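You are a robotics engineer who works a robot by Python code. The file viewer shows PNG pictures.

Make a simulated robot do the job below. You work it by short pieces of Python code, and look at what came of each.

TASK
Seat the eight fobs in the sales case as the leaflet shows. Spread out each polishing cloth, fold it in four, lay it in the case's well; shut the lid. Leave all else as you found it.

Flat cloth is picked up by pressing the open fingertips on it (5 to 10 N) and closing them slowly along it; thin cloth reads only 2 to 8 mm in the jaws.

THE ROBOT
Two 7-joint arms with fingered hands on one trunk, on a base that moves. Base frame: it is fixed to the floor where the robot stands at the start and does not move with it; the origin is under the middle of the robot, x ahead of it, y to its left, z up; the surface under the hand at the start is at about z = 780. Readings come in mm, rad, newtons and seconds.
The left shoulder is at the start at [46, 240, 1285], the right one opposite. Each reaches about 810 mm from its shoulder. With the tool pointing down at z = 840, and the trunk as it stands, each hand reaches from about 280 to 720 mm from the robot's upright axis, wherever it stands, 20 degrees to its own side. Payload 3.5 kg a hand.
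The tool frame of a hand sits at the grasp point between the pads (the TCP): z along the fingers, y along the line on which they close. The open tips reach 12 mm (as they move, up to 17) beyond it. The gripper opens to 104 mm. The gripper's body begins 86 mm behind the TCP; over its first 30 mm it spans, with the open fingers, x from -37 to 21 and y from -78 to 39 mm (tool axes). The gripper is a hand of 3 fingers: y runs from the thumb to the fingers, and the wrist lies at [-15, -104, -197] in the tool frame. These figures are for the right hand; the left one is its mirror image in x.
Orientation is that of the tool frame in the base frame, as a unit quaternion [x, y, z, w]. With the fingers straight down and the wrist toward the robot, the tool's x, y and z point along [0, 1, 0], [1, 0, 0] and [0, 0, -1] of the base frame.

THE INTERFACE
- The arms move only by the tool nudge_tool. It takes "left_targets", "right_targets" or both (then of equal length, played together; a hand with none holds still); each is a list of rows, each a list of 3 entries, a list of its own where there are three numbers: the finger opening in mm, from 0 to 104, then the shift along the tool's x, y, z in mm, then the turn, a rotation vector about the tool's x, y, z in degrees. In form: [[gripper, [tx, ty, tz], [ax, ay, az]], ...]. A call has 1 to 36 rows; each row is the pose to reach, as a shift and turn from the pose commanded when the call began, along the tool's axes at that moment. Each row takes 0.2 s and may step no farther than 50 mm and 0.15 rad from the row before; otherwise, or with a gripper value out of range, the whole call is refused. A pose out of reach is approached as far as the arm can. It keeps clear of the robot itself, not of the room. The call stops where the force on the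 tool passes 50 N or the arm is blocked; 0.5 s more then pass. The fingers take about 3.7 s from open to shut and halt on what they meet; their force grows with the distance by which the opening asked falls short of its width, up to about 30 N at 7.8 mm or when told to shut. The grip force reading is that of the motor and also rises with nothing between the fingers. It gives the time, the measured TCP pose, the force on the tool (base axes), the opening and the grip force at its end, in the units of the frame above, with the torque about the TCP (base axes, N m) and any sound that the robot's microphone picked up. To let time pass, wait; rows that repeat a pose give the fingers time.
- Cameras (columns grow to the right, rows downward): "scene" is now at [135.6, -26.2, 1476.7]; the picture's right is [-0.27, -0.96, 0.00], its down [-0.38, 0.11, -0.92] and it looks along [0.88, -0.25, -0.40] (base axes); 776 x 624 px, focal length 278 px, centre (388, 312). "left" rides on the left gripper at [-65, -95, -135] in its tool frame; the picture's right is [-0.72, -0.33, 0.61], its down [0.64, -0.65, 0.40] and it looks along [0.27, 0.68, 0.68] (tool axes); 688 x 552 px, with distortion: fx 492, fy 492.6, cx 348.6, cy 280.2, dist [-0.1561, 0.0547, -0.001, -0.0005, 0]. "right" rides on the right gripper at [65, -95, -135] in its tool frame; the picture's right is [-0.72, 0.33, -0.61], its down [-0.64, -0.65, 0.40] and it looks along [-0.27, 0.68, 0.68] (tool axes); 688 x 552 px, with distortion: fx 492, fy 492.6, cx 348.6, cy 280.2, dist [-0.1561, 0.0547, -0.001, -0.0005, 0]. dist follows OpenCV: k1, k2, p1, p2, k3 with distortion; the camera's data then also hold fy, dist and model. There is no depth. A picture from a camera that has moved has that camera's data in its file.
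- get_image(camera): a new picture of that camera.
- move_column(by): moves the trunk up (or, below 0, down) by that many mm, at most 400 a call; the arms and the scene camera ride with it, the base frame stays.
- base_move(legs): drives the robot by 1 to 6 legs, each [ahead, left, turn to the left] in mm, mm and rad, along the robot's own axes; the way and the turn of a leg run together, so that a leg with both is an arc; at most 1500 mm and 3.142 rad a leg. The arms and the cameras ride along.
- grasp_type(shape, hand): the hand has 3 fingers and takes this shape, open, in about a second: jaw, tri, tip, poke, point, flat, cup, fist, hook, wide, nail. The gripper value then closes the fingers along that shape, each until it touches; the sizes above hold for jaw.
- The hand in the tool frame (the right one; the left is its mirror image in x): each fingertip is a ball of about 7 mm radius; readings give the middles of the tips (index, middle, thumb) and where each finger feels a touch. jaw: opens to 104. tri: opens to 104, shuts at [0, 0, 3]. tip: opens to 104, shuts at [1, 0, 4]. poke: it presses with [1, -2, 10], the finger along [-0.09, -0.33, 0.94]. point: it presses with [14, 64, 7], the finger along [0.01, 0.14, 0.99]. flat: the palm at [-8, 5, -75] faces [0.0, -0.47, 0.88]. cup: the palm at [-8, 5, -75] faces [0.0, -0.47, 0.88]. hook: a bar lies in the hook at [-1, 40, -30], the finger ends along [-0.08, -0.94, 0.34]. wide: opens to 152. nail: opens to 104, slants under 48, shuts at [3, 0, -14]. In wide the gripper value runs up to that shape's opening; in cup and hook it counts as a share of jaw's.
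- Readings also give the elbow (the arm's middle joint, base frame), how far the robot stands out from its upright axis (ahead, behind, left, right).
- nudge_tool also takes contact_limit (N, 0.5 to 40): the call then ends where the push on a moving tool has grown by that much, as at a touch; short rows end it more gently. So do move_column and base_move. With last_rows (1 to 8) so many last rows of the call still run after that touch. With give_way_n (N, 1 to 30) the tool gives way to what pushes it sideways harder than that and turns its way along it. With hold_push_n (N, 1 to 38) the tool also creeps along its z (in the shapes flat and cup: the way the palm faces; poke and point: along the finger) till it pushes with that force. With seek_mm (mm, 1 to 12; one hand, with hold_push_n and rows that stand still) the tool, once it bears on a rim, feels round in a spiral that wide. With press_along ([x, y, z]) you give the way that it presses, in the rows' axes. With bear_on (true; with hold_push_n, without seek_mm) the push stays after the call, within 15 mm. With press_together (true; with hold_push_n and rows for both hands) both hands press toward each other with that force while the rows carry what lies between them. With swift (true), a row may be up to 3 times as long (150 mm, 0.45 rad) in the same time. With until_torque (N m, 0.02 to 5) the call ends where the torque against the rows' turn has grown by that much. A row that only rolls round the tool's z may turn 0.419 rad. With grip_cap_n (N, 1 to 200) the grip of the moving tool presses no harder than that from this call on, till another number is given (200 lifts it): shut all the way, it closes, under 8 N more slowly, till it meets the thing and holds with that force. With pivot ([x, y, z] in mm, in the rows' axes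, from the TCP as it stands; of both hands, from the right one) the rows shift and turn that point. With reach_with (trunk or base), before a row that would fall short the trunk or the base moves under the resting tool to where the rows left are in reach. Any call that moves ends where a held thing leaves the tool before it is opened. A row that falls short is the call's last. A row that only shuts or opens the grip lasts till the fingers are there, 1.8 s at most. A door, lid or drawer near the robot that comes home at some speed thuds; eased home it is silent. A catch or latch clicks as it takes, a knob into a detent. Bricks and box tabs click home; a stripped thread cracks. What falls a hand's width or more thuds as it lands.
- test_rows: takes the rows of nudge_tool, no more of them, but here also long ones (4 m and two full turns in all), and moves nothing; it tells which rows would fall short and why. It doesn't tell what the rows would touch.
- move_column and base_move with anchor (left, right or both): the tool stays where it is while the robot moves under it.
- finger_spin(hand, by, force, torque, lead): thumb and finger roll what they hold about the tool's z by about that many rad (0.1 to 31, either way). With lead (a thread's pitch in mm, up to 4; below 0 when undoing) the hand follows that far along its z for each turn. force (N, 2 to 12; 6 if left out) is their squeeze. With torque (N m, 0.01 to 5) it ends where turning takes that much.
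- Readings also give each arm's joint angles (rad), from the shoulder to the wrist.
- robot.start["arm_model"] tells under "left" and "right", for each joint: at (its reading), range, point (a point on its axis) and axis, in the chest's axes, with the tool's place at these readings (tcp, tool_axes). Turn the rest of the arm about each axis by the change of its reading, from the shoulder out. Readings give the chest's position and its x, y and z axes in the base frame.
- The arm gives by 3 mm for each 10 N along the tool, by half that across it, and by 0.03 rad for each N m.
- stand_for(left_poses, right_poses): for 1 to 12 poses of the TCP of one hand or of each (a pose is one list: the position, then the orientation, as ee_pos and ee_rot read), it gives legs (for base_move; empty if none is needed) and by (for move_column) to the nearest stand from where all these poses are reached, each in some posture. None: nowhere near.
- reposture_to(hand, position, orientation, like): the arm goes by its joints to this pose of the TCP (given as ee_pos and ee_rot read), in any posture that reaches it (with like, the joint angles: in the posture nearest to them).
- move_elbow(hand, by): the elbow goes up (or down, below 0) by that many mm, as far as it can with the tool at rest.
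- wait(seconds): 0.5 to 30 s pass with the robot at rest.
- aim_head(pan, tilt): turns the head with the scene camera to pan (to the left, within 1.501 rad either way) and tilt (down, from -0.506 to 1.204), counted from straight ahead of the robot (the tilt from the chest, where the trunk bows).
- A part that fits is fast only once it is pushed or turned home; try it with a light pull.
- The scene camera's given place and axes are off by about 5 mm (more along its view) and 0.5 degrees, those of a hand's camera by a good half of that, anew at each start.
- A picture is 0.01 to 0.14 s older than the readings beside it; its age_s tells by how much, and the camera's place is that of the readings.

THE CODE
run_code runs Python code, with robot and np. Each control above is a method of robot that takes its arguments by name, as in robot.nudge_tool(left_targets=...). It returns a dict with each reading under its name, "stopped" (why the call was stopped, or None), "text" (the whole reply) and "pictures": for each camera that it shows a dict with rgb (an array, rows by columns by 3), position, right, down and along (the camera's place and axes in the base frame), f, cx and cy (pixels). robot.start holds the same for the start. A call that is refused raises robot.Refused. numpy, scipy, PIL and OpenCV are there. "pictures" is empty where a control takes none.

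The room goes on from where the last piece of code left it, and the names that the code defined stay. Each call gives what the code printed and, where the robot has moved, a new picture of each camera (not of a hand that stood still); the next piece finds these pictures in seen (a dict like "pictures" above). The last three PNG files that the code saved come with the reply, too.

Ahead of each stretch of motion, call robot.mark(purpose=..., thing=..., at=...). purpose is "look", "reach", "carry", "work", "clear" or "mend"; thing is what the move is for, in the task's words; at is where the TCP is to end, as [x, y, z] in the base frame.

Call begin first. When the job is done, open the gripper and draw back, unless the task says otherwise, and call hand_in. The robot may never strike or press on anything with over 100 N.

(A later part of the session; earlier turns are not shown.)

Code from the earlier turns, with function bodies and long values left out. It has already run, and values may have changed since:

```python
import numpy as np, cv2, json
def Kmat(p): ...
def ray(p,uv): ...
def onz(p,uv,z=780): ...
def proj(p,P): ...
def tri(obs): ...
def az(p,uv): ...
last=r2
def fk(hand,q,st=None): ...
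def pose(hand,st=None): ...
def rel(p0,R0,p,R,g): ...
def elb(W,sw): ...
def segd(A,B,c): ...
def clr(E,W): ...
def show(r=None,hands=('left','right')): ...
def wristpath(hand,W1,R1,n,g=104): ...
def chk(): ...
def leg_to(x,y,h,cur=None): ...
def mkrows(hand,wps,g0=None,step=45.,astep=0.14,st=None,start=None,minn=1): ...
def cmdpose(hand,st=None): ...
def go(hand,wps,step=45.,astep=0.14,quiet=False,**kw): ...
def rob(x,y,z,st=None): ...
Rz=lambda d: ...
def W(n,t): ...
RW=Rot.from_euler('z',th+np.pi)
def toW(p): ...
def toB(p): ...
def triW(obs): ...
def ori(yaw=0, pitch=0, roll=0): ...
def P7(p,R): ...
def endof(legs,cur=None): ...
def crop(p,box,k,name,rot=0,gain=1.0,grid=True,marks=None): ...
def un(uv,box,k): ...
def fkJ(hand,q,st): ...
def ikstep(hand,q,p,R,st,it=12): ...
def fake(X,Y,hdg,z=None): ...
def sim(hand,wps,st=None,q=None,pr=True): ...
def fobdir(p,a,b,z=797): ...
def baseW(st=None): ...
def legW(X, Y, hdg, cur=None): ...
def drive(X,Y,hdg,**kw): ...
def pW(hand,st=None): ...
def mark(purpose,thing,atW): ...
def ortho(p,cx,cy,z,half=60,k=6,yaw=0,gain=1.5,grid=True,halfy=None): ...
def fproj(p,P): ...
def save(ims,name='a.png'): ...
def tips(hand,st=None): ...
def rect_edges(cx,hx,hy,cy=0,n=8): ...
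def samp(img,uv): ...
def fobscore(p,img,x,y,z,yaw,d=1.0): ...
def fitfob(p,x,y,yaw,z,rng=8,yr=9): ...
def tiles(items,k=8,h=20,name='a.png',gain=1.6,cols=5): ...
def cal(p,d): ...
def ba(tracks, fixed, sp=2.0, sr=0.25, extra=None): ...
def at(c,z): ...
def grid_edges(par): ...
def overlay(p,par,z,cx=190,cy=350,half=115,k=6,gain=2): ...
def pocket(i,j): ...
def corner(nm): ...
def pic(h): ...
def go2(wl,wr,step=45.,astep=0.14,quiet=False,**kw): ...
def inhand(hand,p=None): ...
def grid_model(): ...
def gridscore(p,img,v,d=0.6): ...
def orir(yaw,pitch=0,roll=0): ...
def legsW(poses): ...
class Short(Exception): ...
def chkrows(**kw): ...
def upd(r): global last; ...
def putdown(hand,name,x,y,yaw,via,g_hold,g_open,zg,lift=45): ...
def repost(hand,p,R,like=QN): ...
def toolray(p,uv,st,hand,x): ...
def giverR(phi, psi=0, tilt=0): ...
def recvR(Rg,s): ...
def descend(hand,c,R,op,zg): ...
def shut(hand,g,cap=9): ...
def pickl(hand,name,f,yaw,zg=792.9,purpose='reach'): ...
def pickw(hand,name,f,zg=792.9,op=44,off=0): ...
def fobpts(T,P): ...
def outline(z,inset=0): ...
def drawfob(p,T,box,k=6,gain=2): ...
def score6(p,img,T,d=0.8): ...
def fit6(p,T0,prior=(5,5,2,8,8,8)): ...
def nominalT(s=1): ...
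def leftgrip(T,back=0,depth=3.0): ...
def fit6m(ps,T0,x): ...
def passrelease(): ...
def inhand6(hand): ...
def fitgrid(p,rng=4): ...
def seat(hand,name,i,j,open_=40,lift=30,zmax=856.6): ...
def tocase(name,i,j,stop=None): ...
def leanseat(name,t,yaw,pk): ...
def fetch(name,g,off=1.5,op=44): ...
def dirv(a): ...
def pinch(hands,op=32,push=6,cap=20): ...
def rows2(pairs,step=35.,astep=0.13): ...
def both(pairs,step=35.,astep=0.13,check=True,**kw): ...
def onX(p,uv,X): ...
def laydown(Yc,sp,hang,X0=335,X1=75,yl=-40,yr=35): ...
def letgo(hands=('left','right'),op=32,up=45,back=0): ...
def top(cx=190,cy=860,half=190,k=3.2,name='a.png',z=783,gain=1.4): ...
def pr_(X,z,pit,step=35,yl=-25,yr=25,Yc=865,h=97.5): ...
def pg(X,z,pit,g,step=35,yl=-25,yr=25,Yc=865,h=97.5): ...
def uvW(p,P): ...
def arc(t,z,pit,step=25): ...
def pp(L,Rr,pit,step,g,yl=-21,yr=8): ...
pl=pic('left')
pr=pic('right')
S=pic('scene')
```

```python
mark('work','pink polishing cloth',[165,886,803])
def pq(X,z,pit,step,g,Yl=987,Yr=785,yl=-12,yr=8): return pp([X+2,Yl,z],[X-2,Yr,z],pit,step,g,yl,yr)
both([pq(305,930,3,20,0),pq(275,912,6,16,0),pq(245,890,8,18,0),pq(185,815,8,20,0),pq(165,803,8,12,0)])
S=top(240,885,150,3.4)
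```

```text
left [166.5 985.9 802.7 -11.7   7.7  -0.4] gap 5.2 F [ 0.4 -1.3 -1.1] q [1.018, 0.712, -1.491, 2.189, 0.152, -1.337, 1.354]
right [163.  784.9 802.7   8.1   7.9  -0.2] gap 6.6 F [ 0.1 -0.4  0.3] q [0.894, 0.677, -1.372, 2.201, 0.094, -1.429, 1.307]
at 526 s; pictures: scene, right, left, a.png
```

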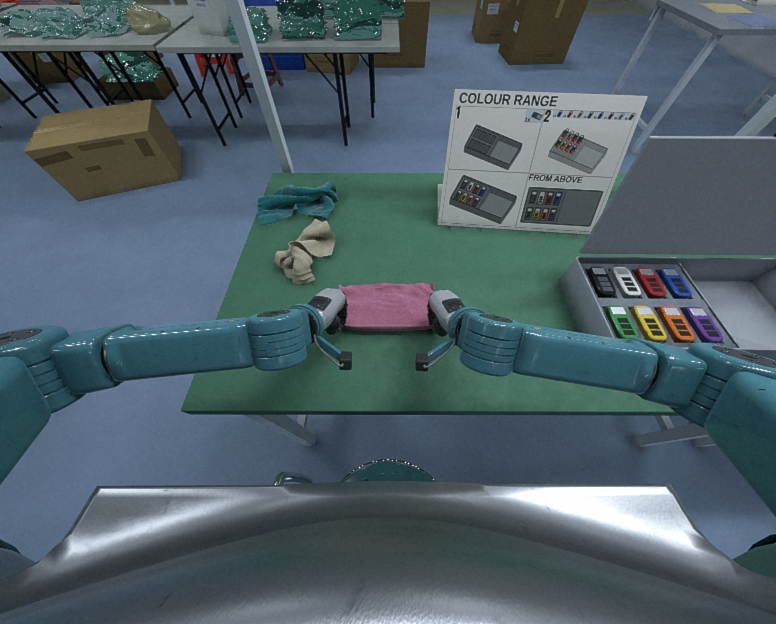

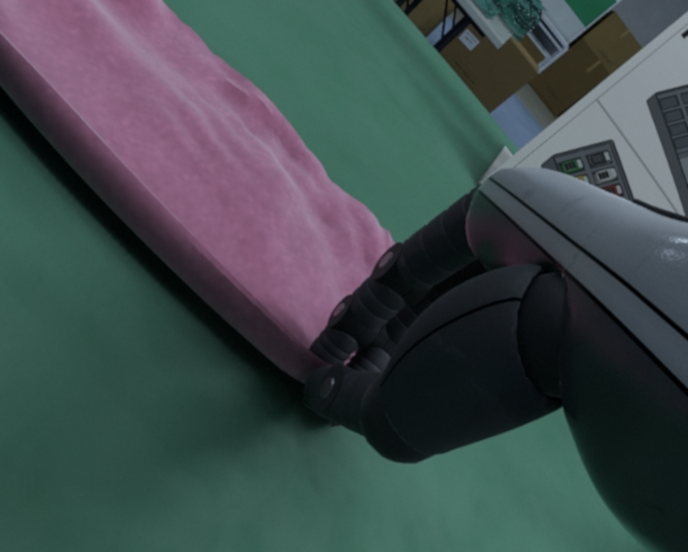

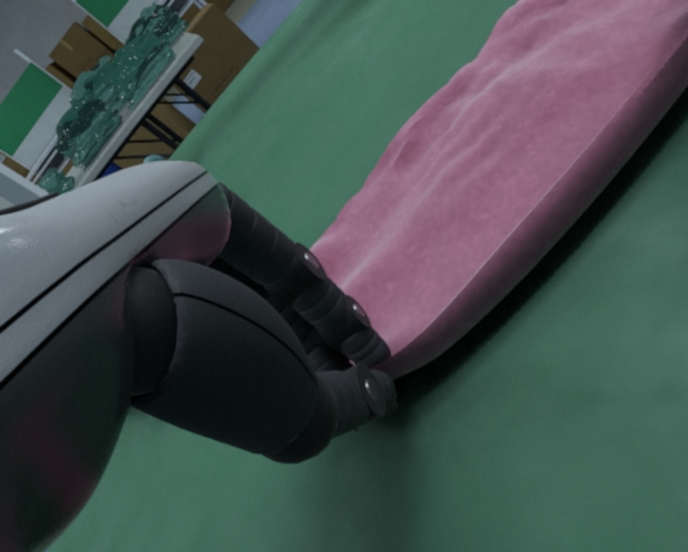

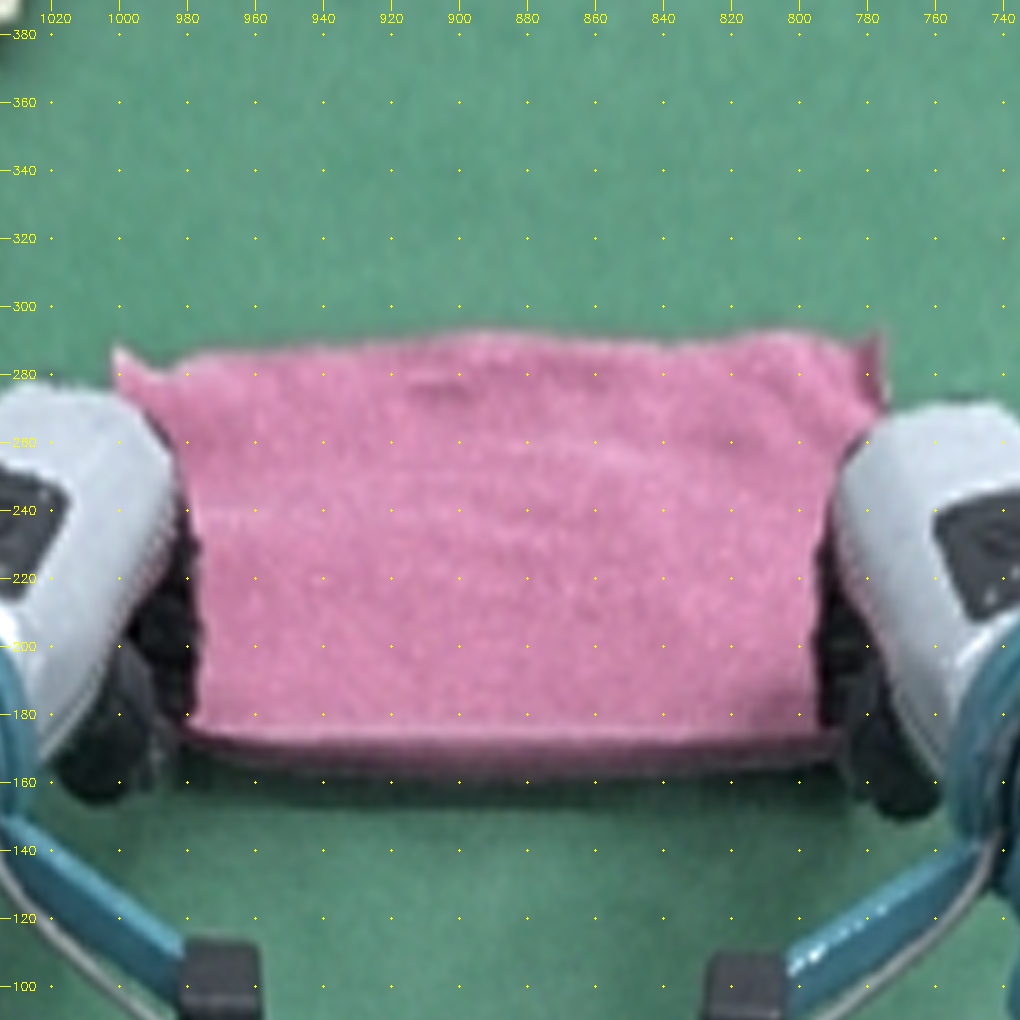

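```python
mark('clear','pink polishing cloth',[205,860,860])
both([pq(165,803,8,12,24),pq(165,803,8,12,24),pq(160,840,8,20,30)])
mark('reach','pink polishing cloth',[214,885,850])
wl=[(toB([170,1090,900]),ori(-25,0),30)];wr=[(toB([214,885,850]),ori(90,0),50)]
print(chkrows(left_targets=mkrows('left',wl)),chkrows(right_targets=mkrows('right',wr+[(toB([214,885,795]),None,50)])))
q,_=sim('right',wr+[(toB([214,885,795]),None,50)])
S=top(230,885,150,3.4)
```

```text
left [161.8 987.7 839.7 -11.8   8.1   0.2] gap 29.7 F [ 0.2 -0.7 -1.3] q [1.087, 0.726, -1.468, 2.29, 0.229, -1.436, 1.344]
right [158.2 784.7 839.7   8.2   7.9  -0.1] gap 27.6 F [-0.  -0.1 -0.4] q [0.942, 0.682, -1.325, 2.297, 0.175, -1.534, 1.285]
['every row is in reach'] ['every row is in reach']
  tcp [214. 885. 850.] q [1.4, 0.42, -1.47, 1.5, 1.63, -0.96, -0.62] E [  73.  550. 1073.] W [ 229.  781. 1047.] err 0 0.00
  tcp [214. 885. 795.] q [1.31, 0.38, -1.5, 1.4, 1.6, -0.88, -0.71] E [  66.  559. 1046.] W [229. 781. 992.] err 0 0.00
at 527 s; pictures: scene, right, left, a.png
```

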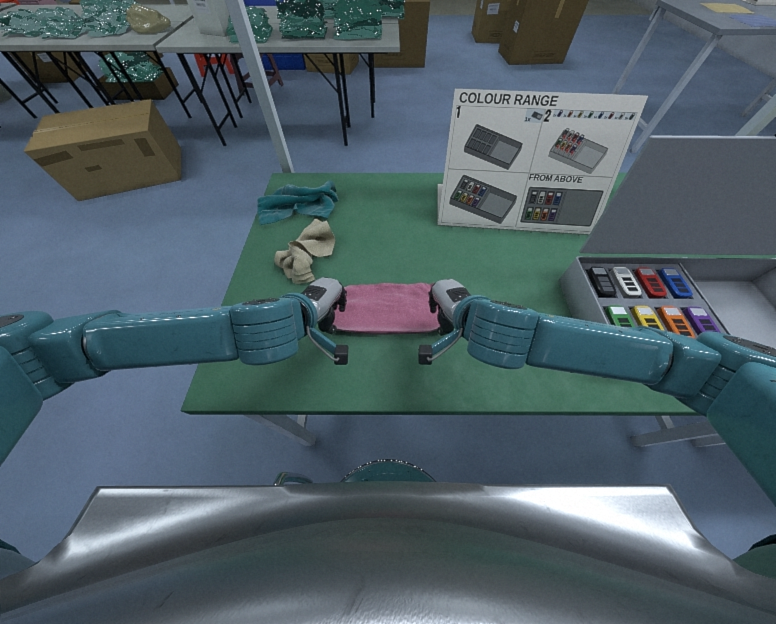

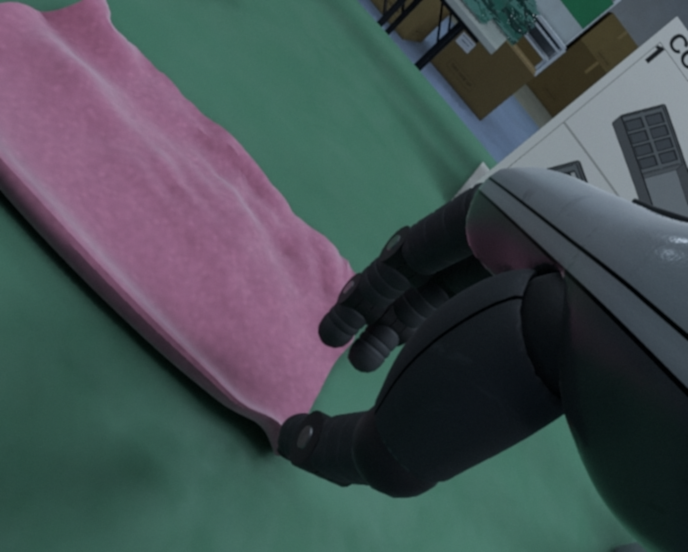

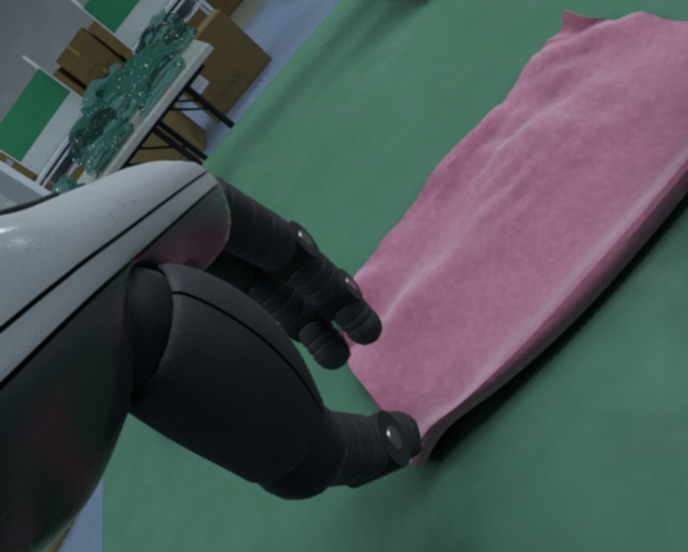

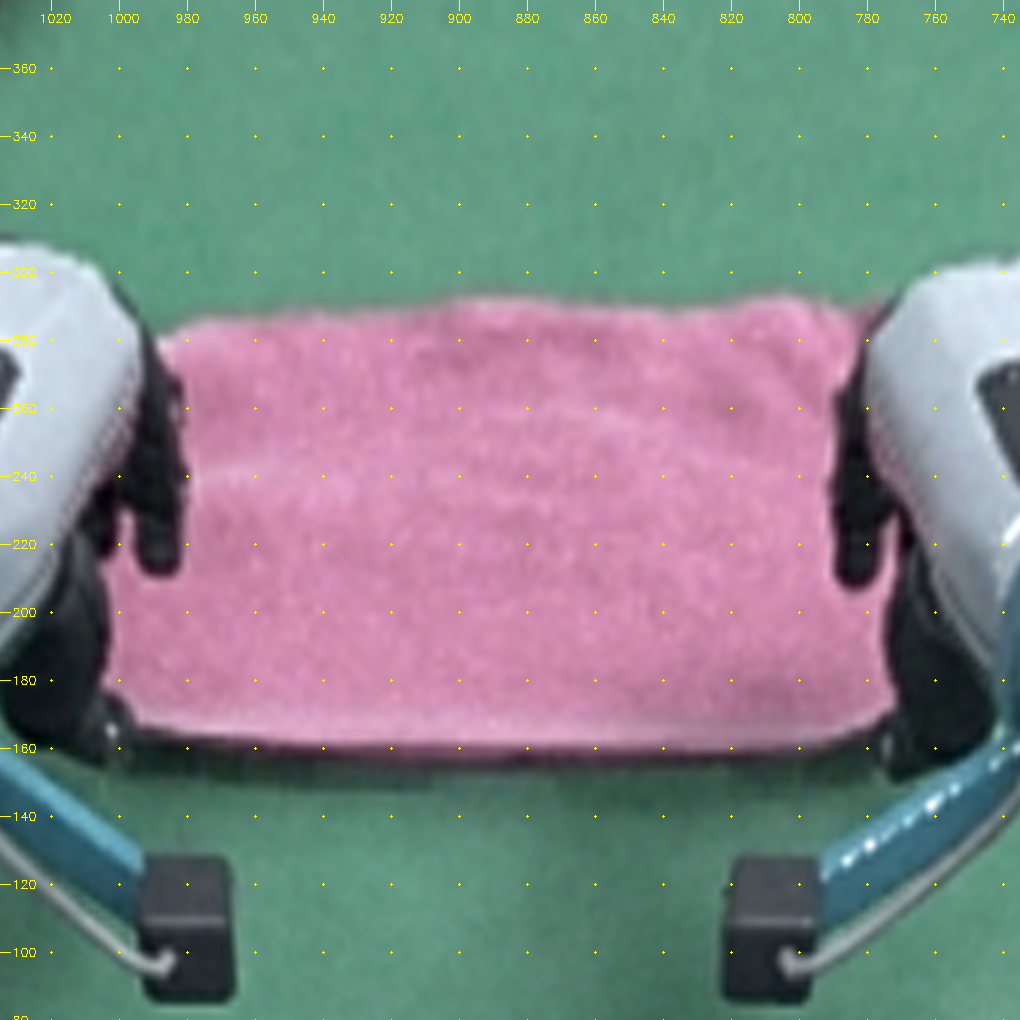

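```python
go2(wl,wr,quiet=True)
print(pW('left'),pW('right'))
S=top(230,885,150,3.4)
pr=pic('right');save(ortho(pr,225,900,786,110,4,gain=1.5,halfy=130),'b.png')
```

```text
[ 170.4 1089.3  900.7  -25.2    0.2    0. ] [213.8 885.1 851.   89.7   0.1  -0.2]
at 530 s; pictures: scene, right, left, a.png, b.png
```

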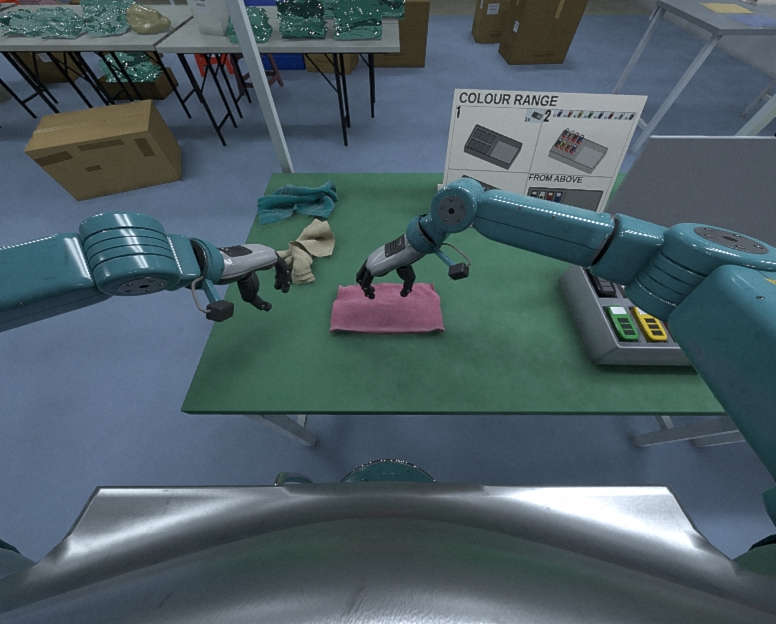

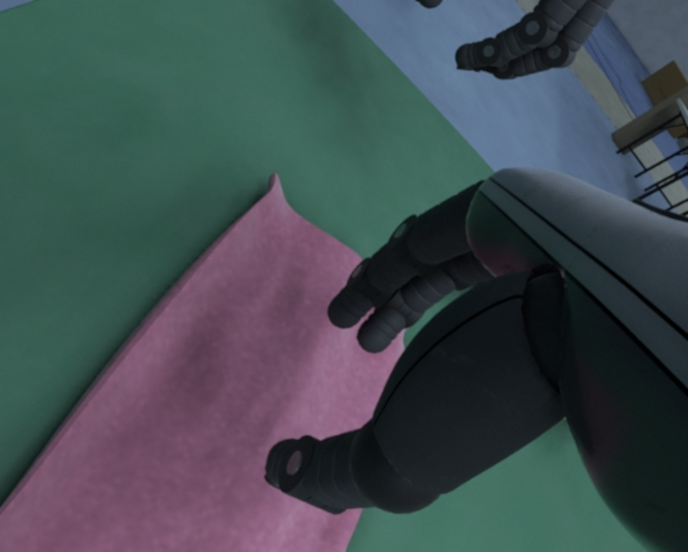

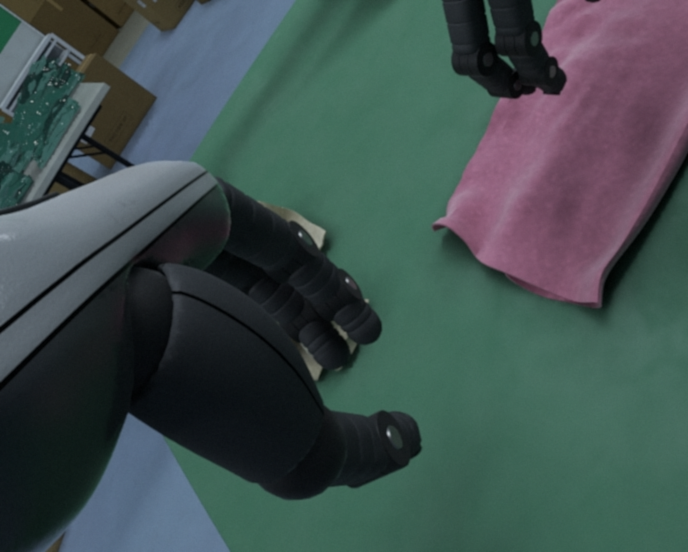

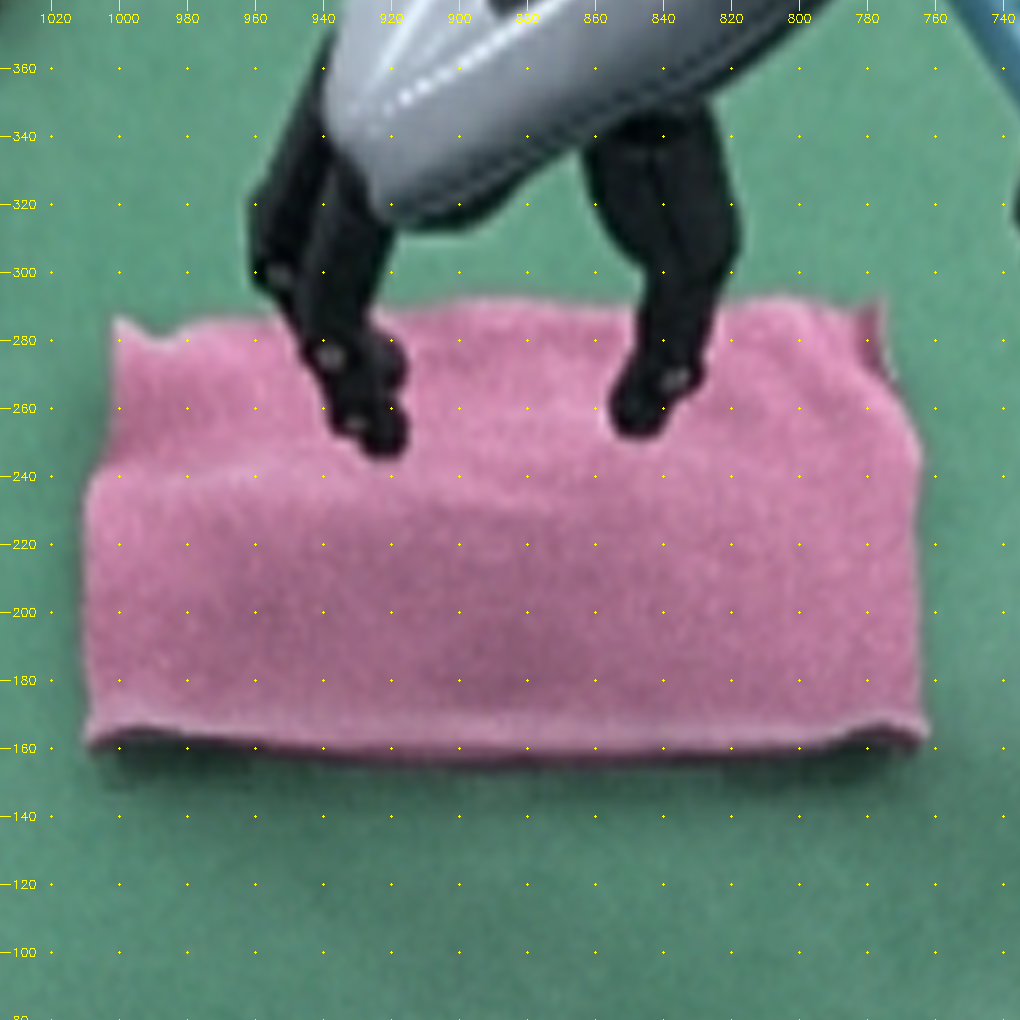

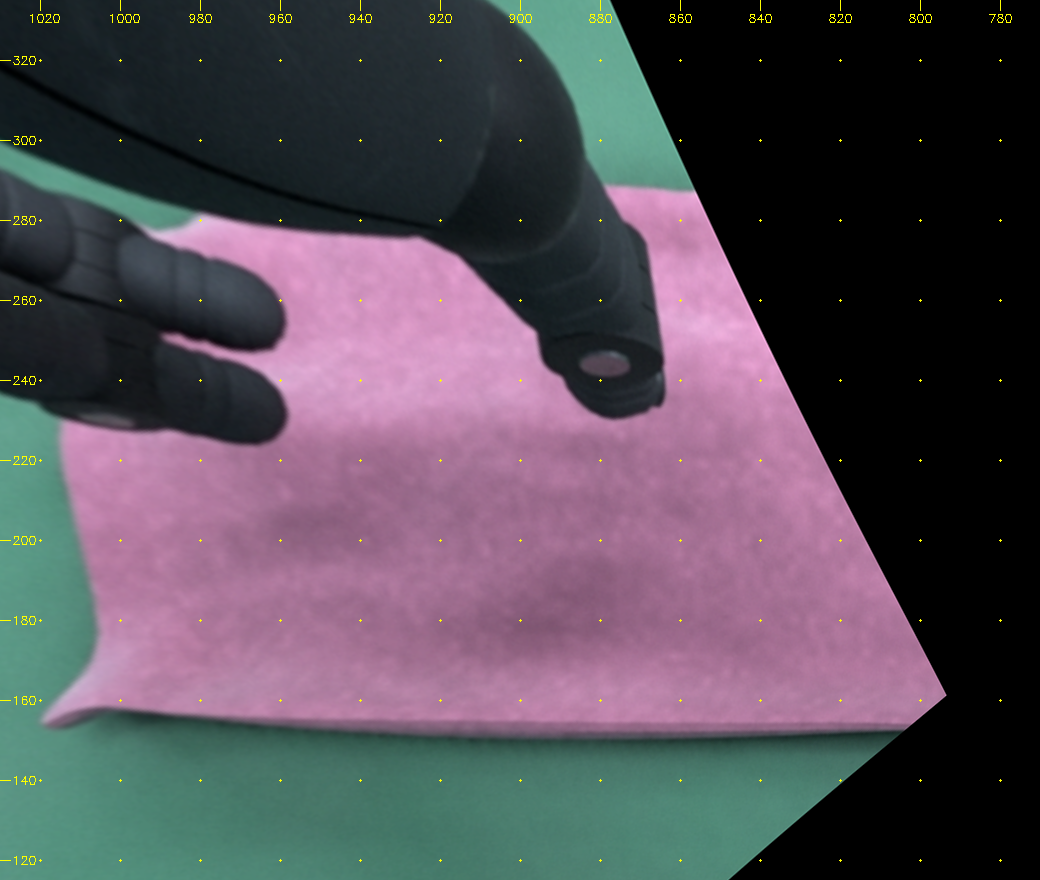

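```python
mark('work','pink polishing cloth',[208,886,795])
go('right',[(toB([230,886.5,812]),None,54),(toB([230,886.5,798]),None,54,8)],quiet=True)
p,R=pose('right');d=R.inv().apply(RW.apply([-1,0,0]))
rows=[[54,[0,0,0],[0,0,0]]]*3+[[54,list(map(float,d*k)),[0,0,0]] for k in (4,8,12,16,20,22)]
upd(robot.nudge_tool(right_targets=rows,hold_push_n=2));print(pW('right'),last['right_wrist_force'])
S=top(230,885,150,3.4)
```

```text
[208.4 886.6 794.3  89.6   0.1  -0.2] [-0.8, -0.3, 2.3]
at 533 s; pictures: scene, right, a.png
```

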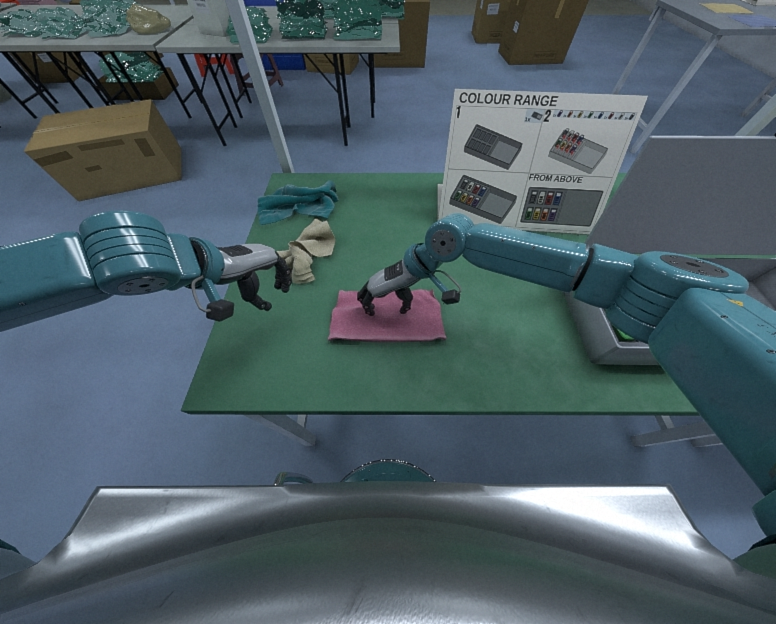

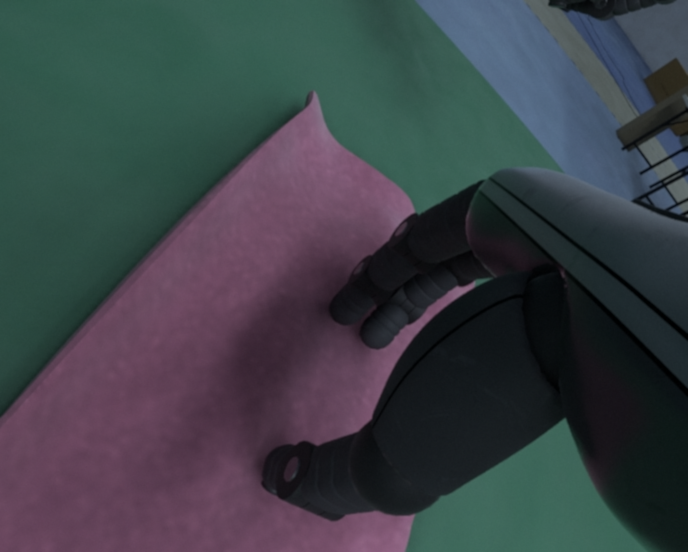

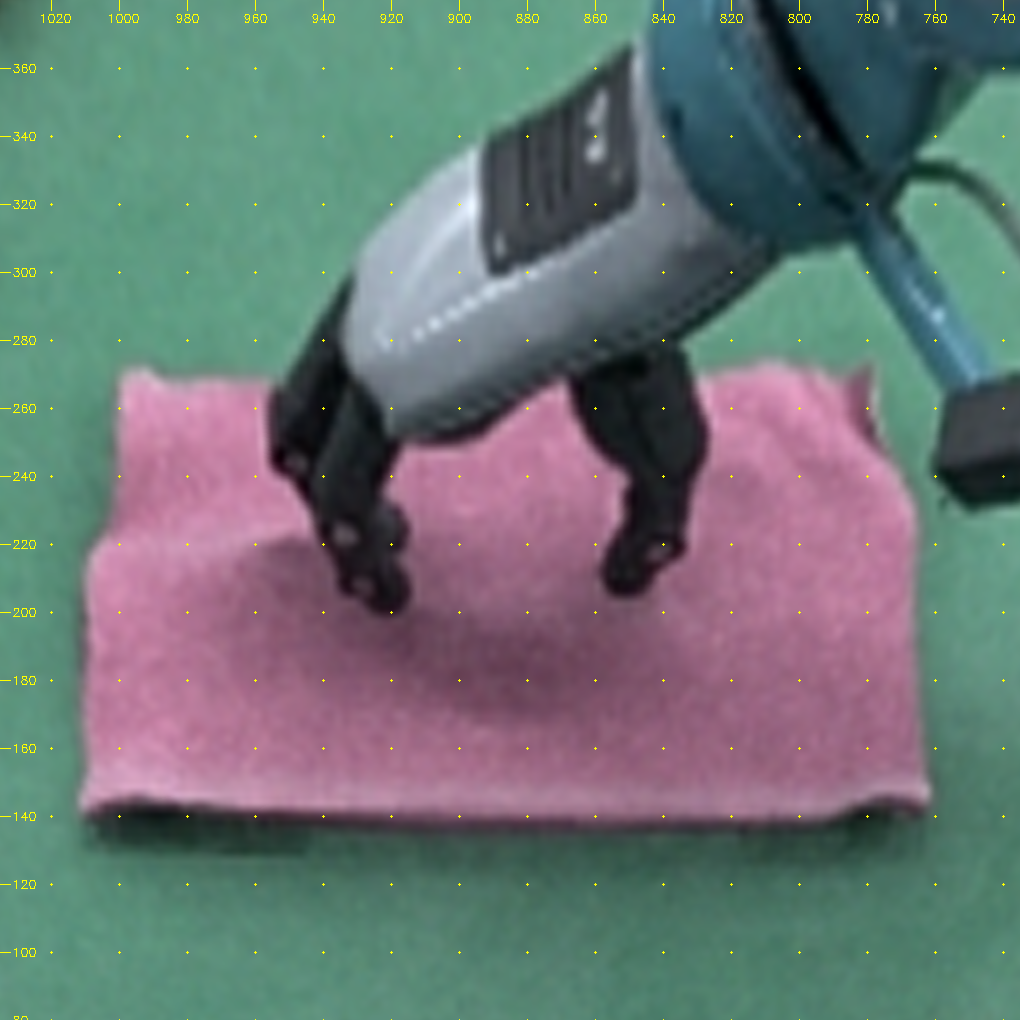

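```python
pl=pic('left');crop(pl,(420,120,680,340),4.5,'a.png',gain=1.7)
save(ortho(pl,205,950,785,85,5,gain=1.7),'b.png')
```

```text
at 534 s; pictures: a.png, b.png
```

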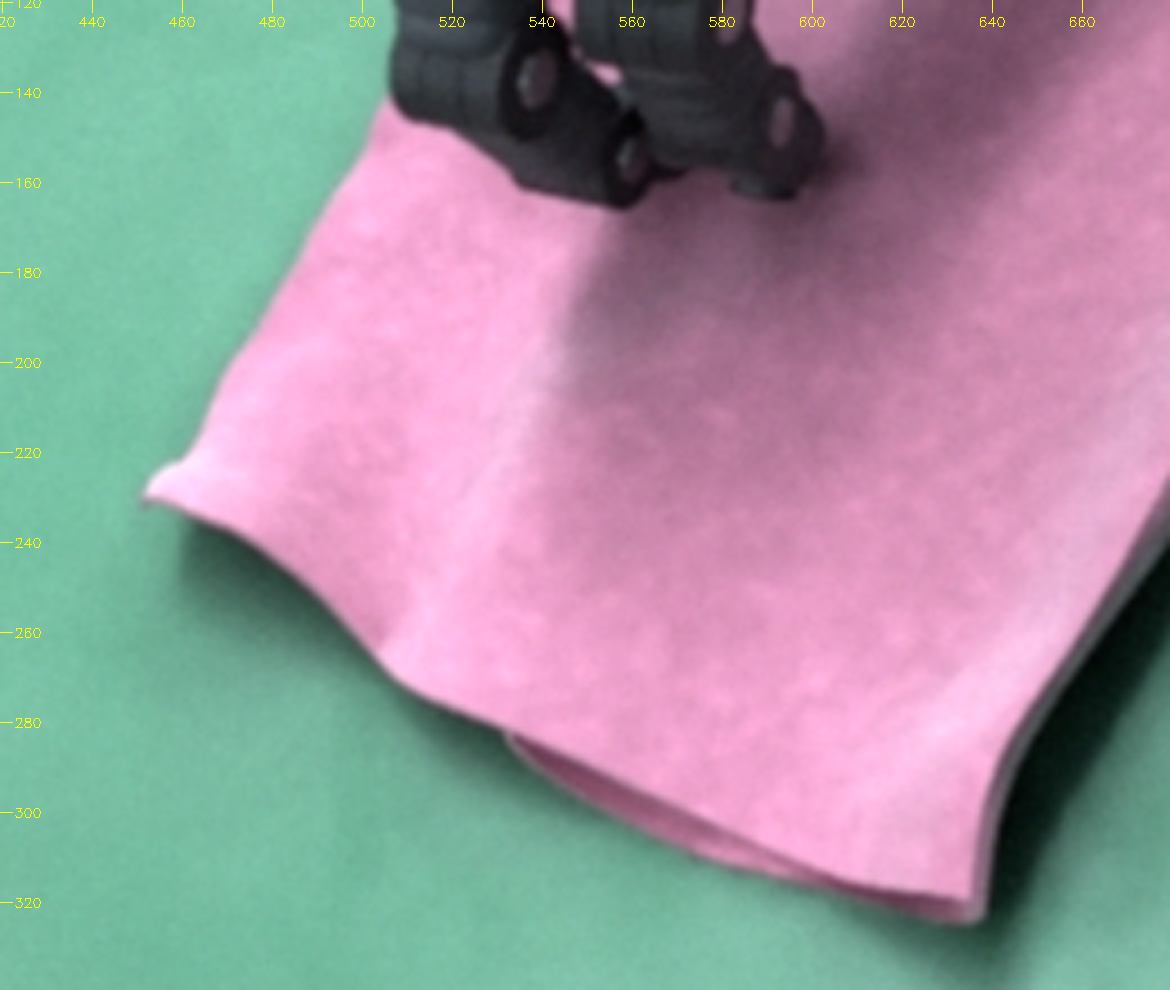

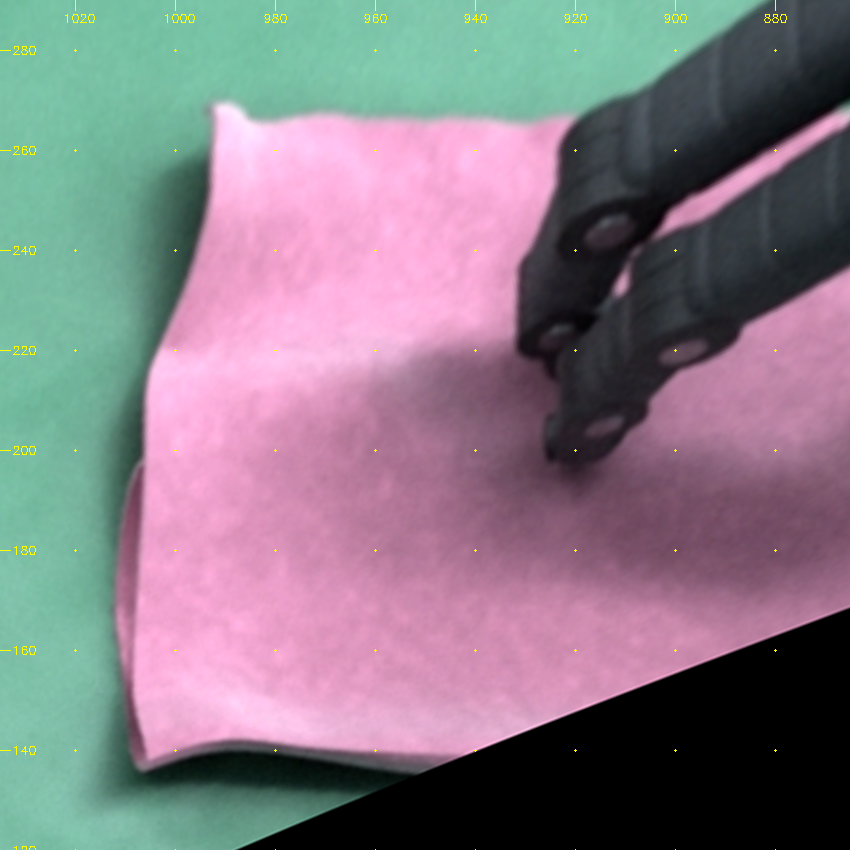

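```python
mark('mend','pink polishing cloth',[258,885,797])
go('right',[(toB([208,886,830]),None,40)],quiet=True)
go2([(toB([256,981,830]),ori(-12,0),24)],[(toB([260,790,830]),ori(12,0),24)],quiet=True)
both([pp([256,981,797],[260,790,797],0,11,24,-12,12)])
pl=pic('left');pr=pic('right')
save([ortho(pl,255,965,785,55,6,gain=1.6),ortho(pr,255,805,785,55,6,gain=1.6)],'a.png')
```

```text
left [256.2 981.4 796.8 -11.8  -0.2   0. ] gap 23.1 F [ 0.5 -0.7 -0.2] q [1.196, 0.571, -1.454, 1.78, 0.515, -1.171, 1.14]
right [260.2 789.9 796.6  12.2  -0.   -0.2] gap 20.6 F [-0.4 -0.1  0.2] q [1.155, 0.565, -1.396, 1.766, 0.508, -1.176, 1.084]
at 538 s; pictures: scene, right, left, a.png
```

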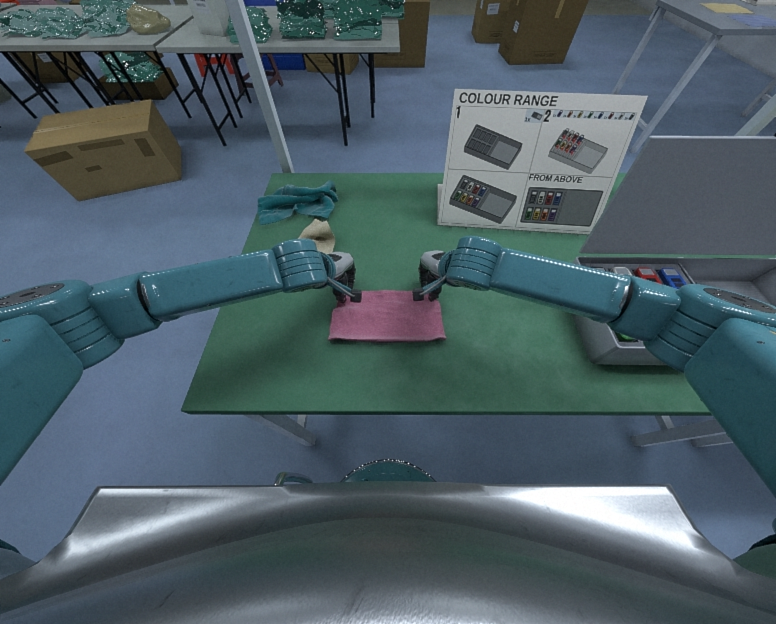

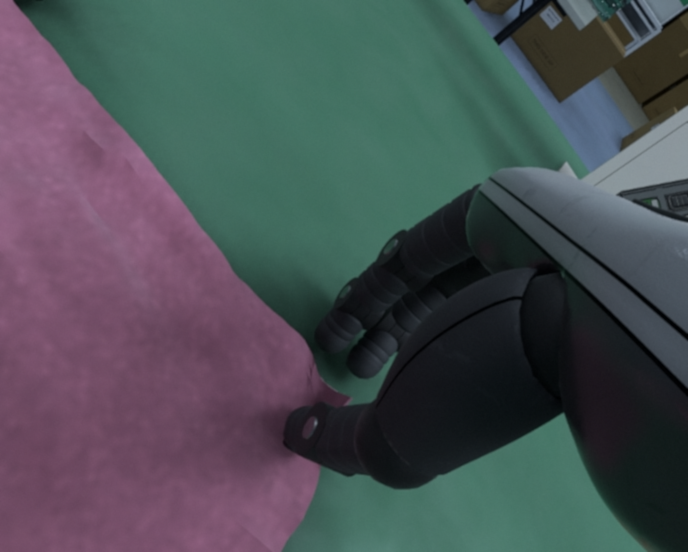

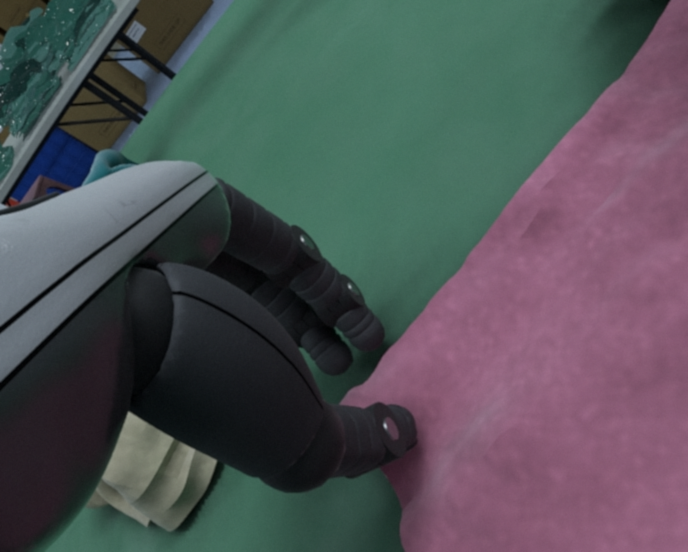

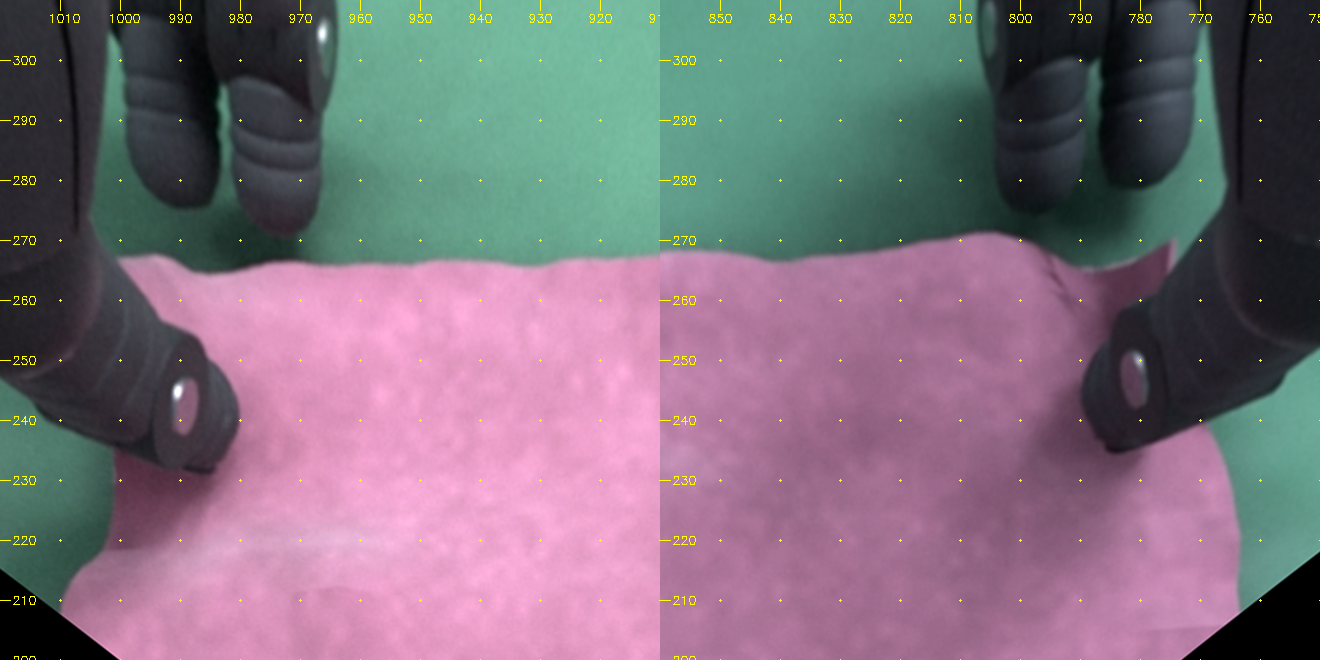

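```python
both([pp([251,980,797],[254,791,797],0,11,24,-12,12)])
pinch(['left','right'],24,7)
both([pp([249,980,815],[252,791,815],0,10,0,-12,12),pp([225,980,880],[226,791,880],5,25,0,-15,15)])
```

```text
left [251.1 979.6 796.6 -11.8   0.    0.2] gap 23.1 F [ 0.7 -1.1 -0.6] q [1.189, 0.572, -1.456, 1.799, 0.504, -1.183, 1.152]
right [254.7 790.8 796.7  11.9   0.1  -0.1] gap 20.6 F [ 0.3 -0.3  0.6] q [1.147, 0.569, -1.396, 1.789, 0.494, -1.194, 1.103]
left [251.2 978.7 791.2 -11.8   0.2  -0.1] gap 6.3 gf 19.9 F [-0.8, 1.7, 6.8] [[-8.8, 8.8, 11.5], None, None]
right [255.4 790.7 792.1  11.9   0.5   0. ] gap 6.6 gf 20.2 F [0.5, 0.9, 7.8] [[9.2, 8.8, 10.4], None, None]
[]
left [224.8 980.8 875.9 -14.9   4.9   0.1] gap 3.1 F [ 0.4 -0.8 -0.9] q [1.271, 0.675, -1.4, 2.087, 0.536, -1.321, 1.173]
right [225.7 791.5 876.1  15.1   4.8   0.1] gap 3.8 F [-0.1 -0.6  0.1] q [1.22, 0.672, -1.339, 2.086, 0.527, -1.333, 1.127]
at 544 s; pictures: scene, right, left
```

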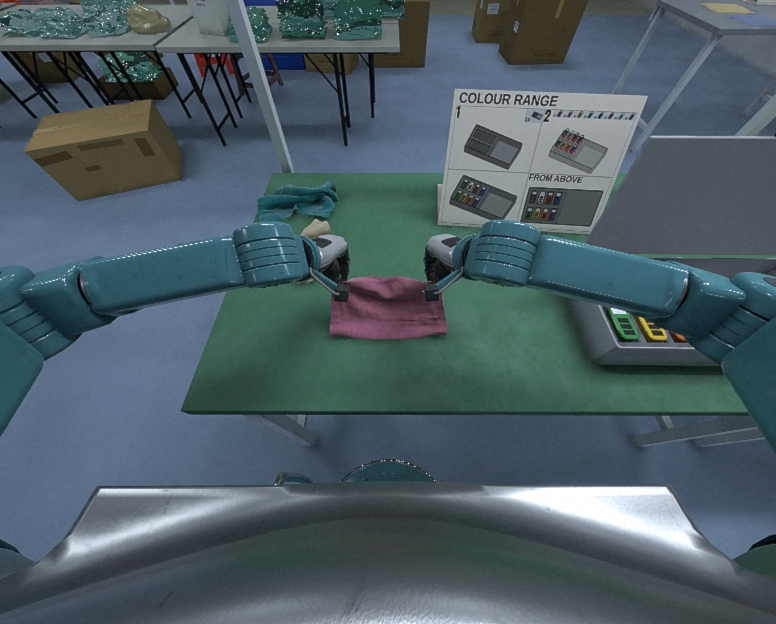

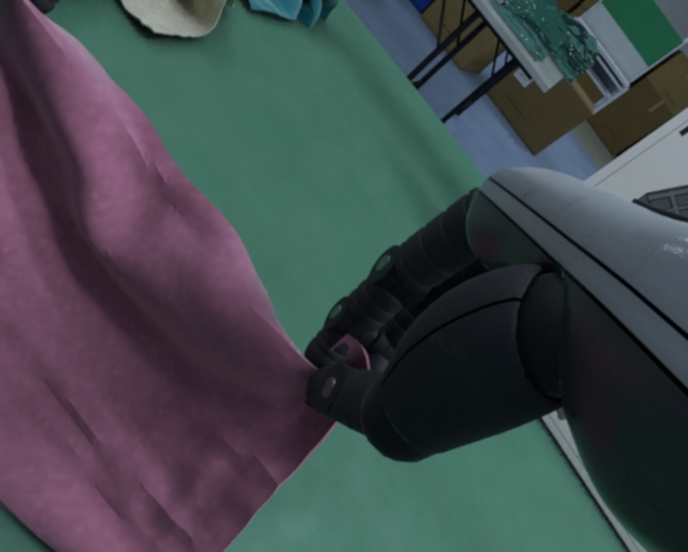

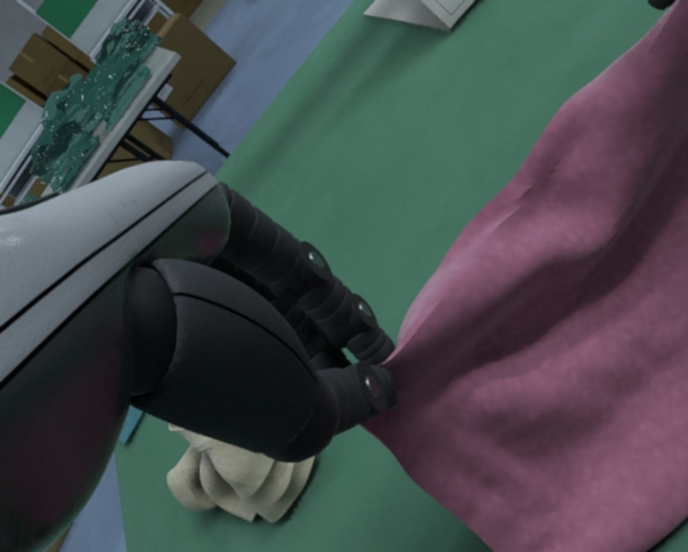

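```python
def pq(X,z,pit,step,g,Yl=981,Yr=789,yl=-22,yr=22): return pp([X,Yl,z],[X,Yr,z],pit,step,g,yl,yr)
for X in (130,150,170):
    r=rows2([pq(X,1055,8,35,0)]);print(X,chkrows(left_targets=r['left'],right_targets=r['right']))
mark('mend','pink polishing cloth',[160,885,1055])
both([pq(160,1055,8,35,0)])
S=pic('scene');crop(S,(290,160,490,330),6,'a.png',gain=1.6)
```

```text
130 ['every row is in reach']
150 ['every row is in reach']
170 ['every row is in reach']
left [ 160.6  981.1 1055.   -22.3    7.7    0.3] gap 2.8 F [-0.1 -1.3 -1.5] q [1.592, 0.721, -1.117, 2.386, 1.021, -1.613, 1.141]
right [ 160.4  790.  1055.2   21.9    7.6   -0.2] gap 3.8 F [-0.1 -0.3 -0.1] q [1.543, 0.709, -1.063, 2.388, 1.011, -1.649, 1.119]
at 546 s; pictures: scene, right, left, a.png
```

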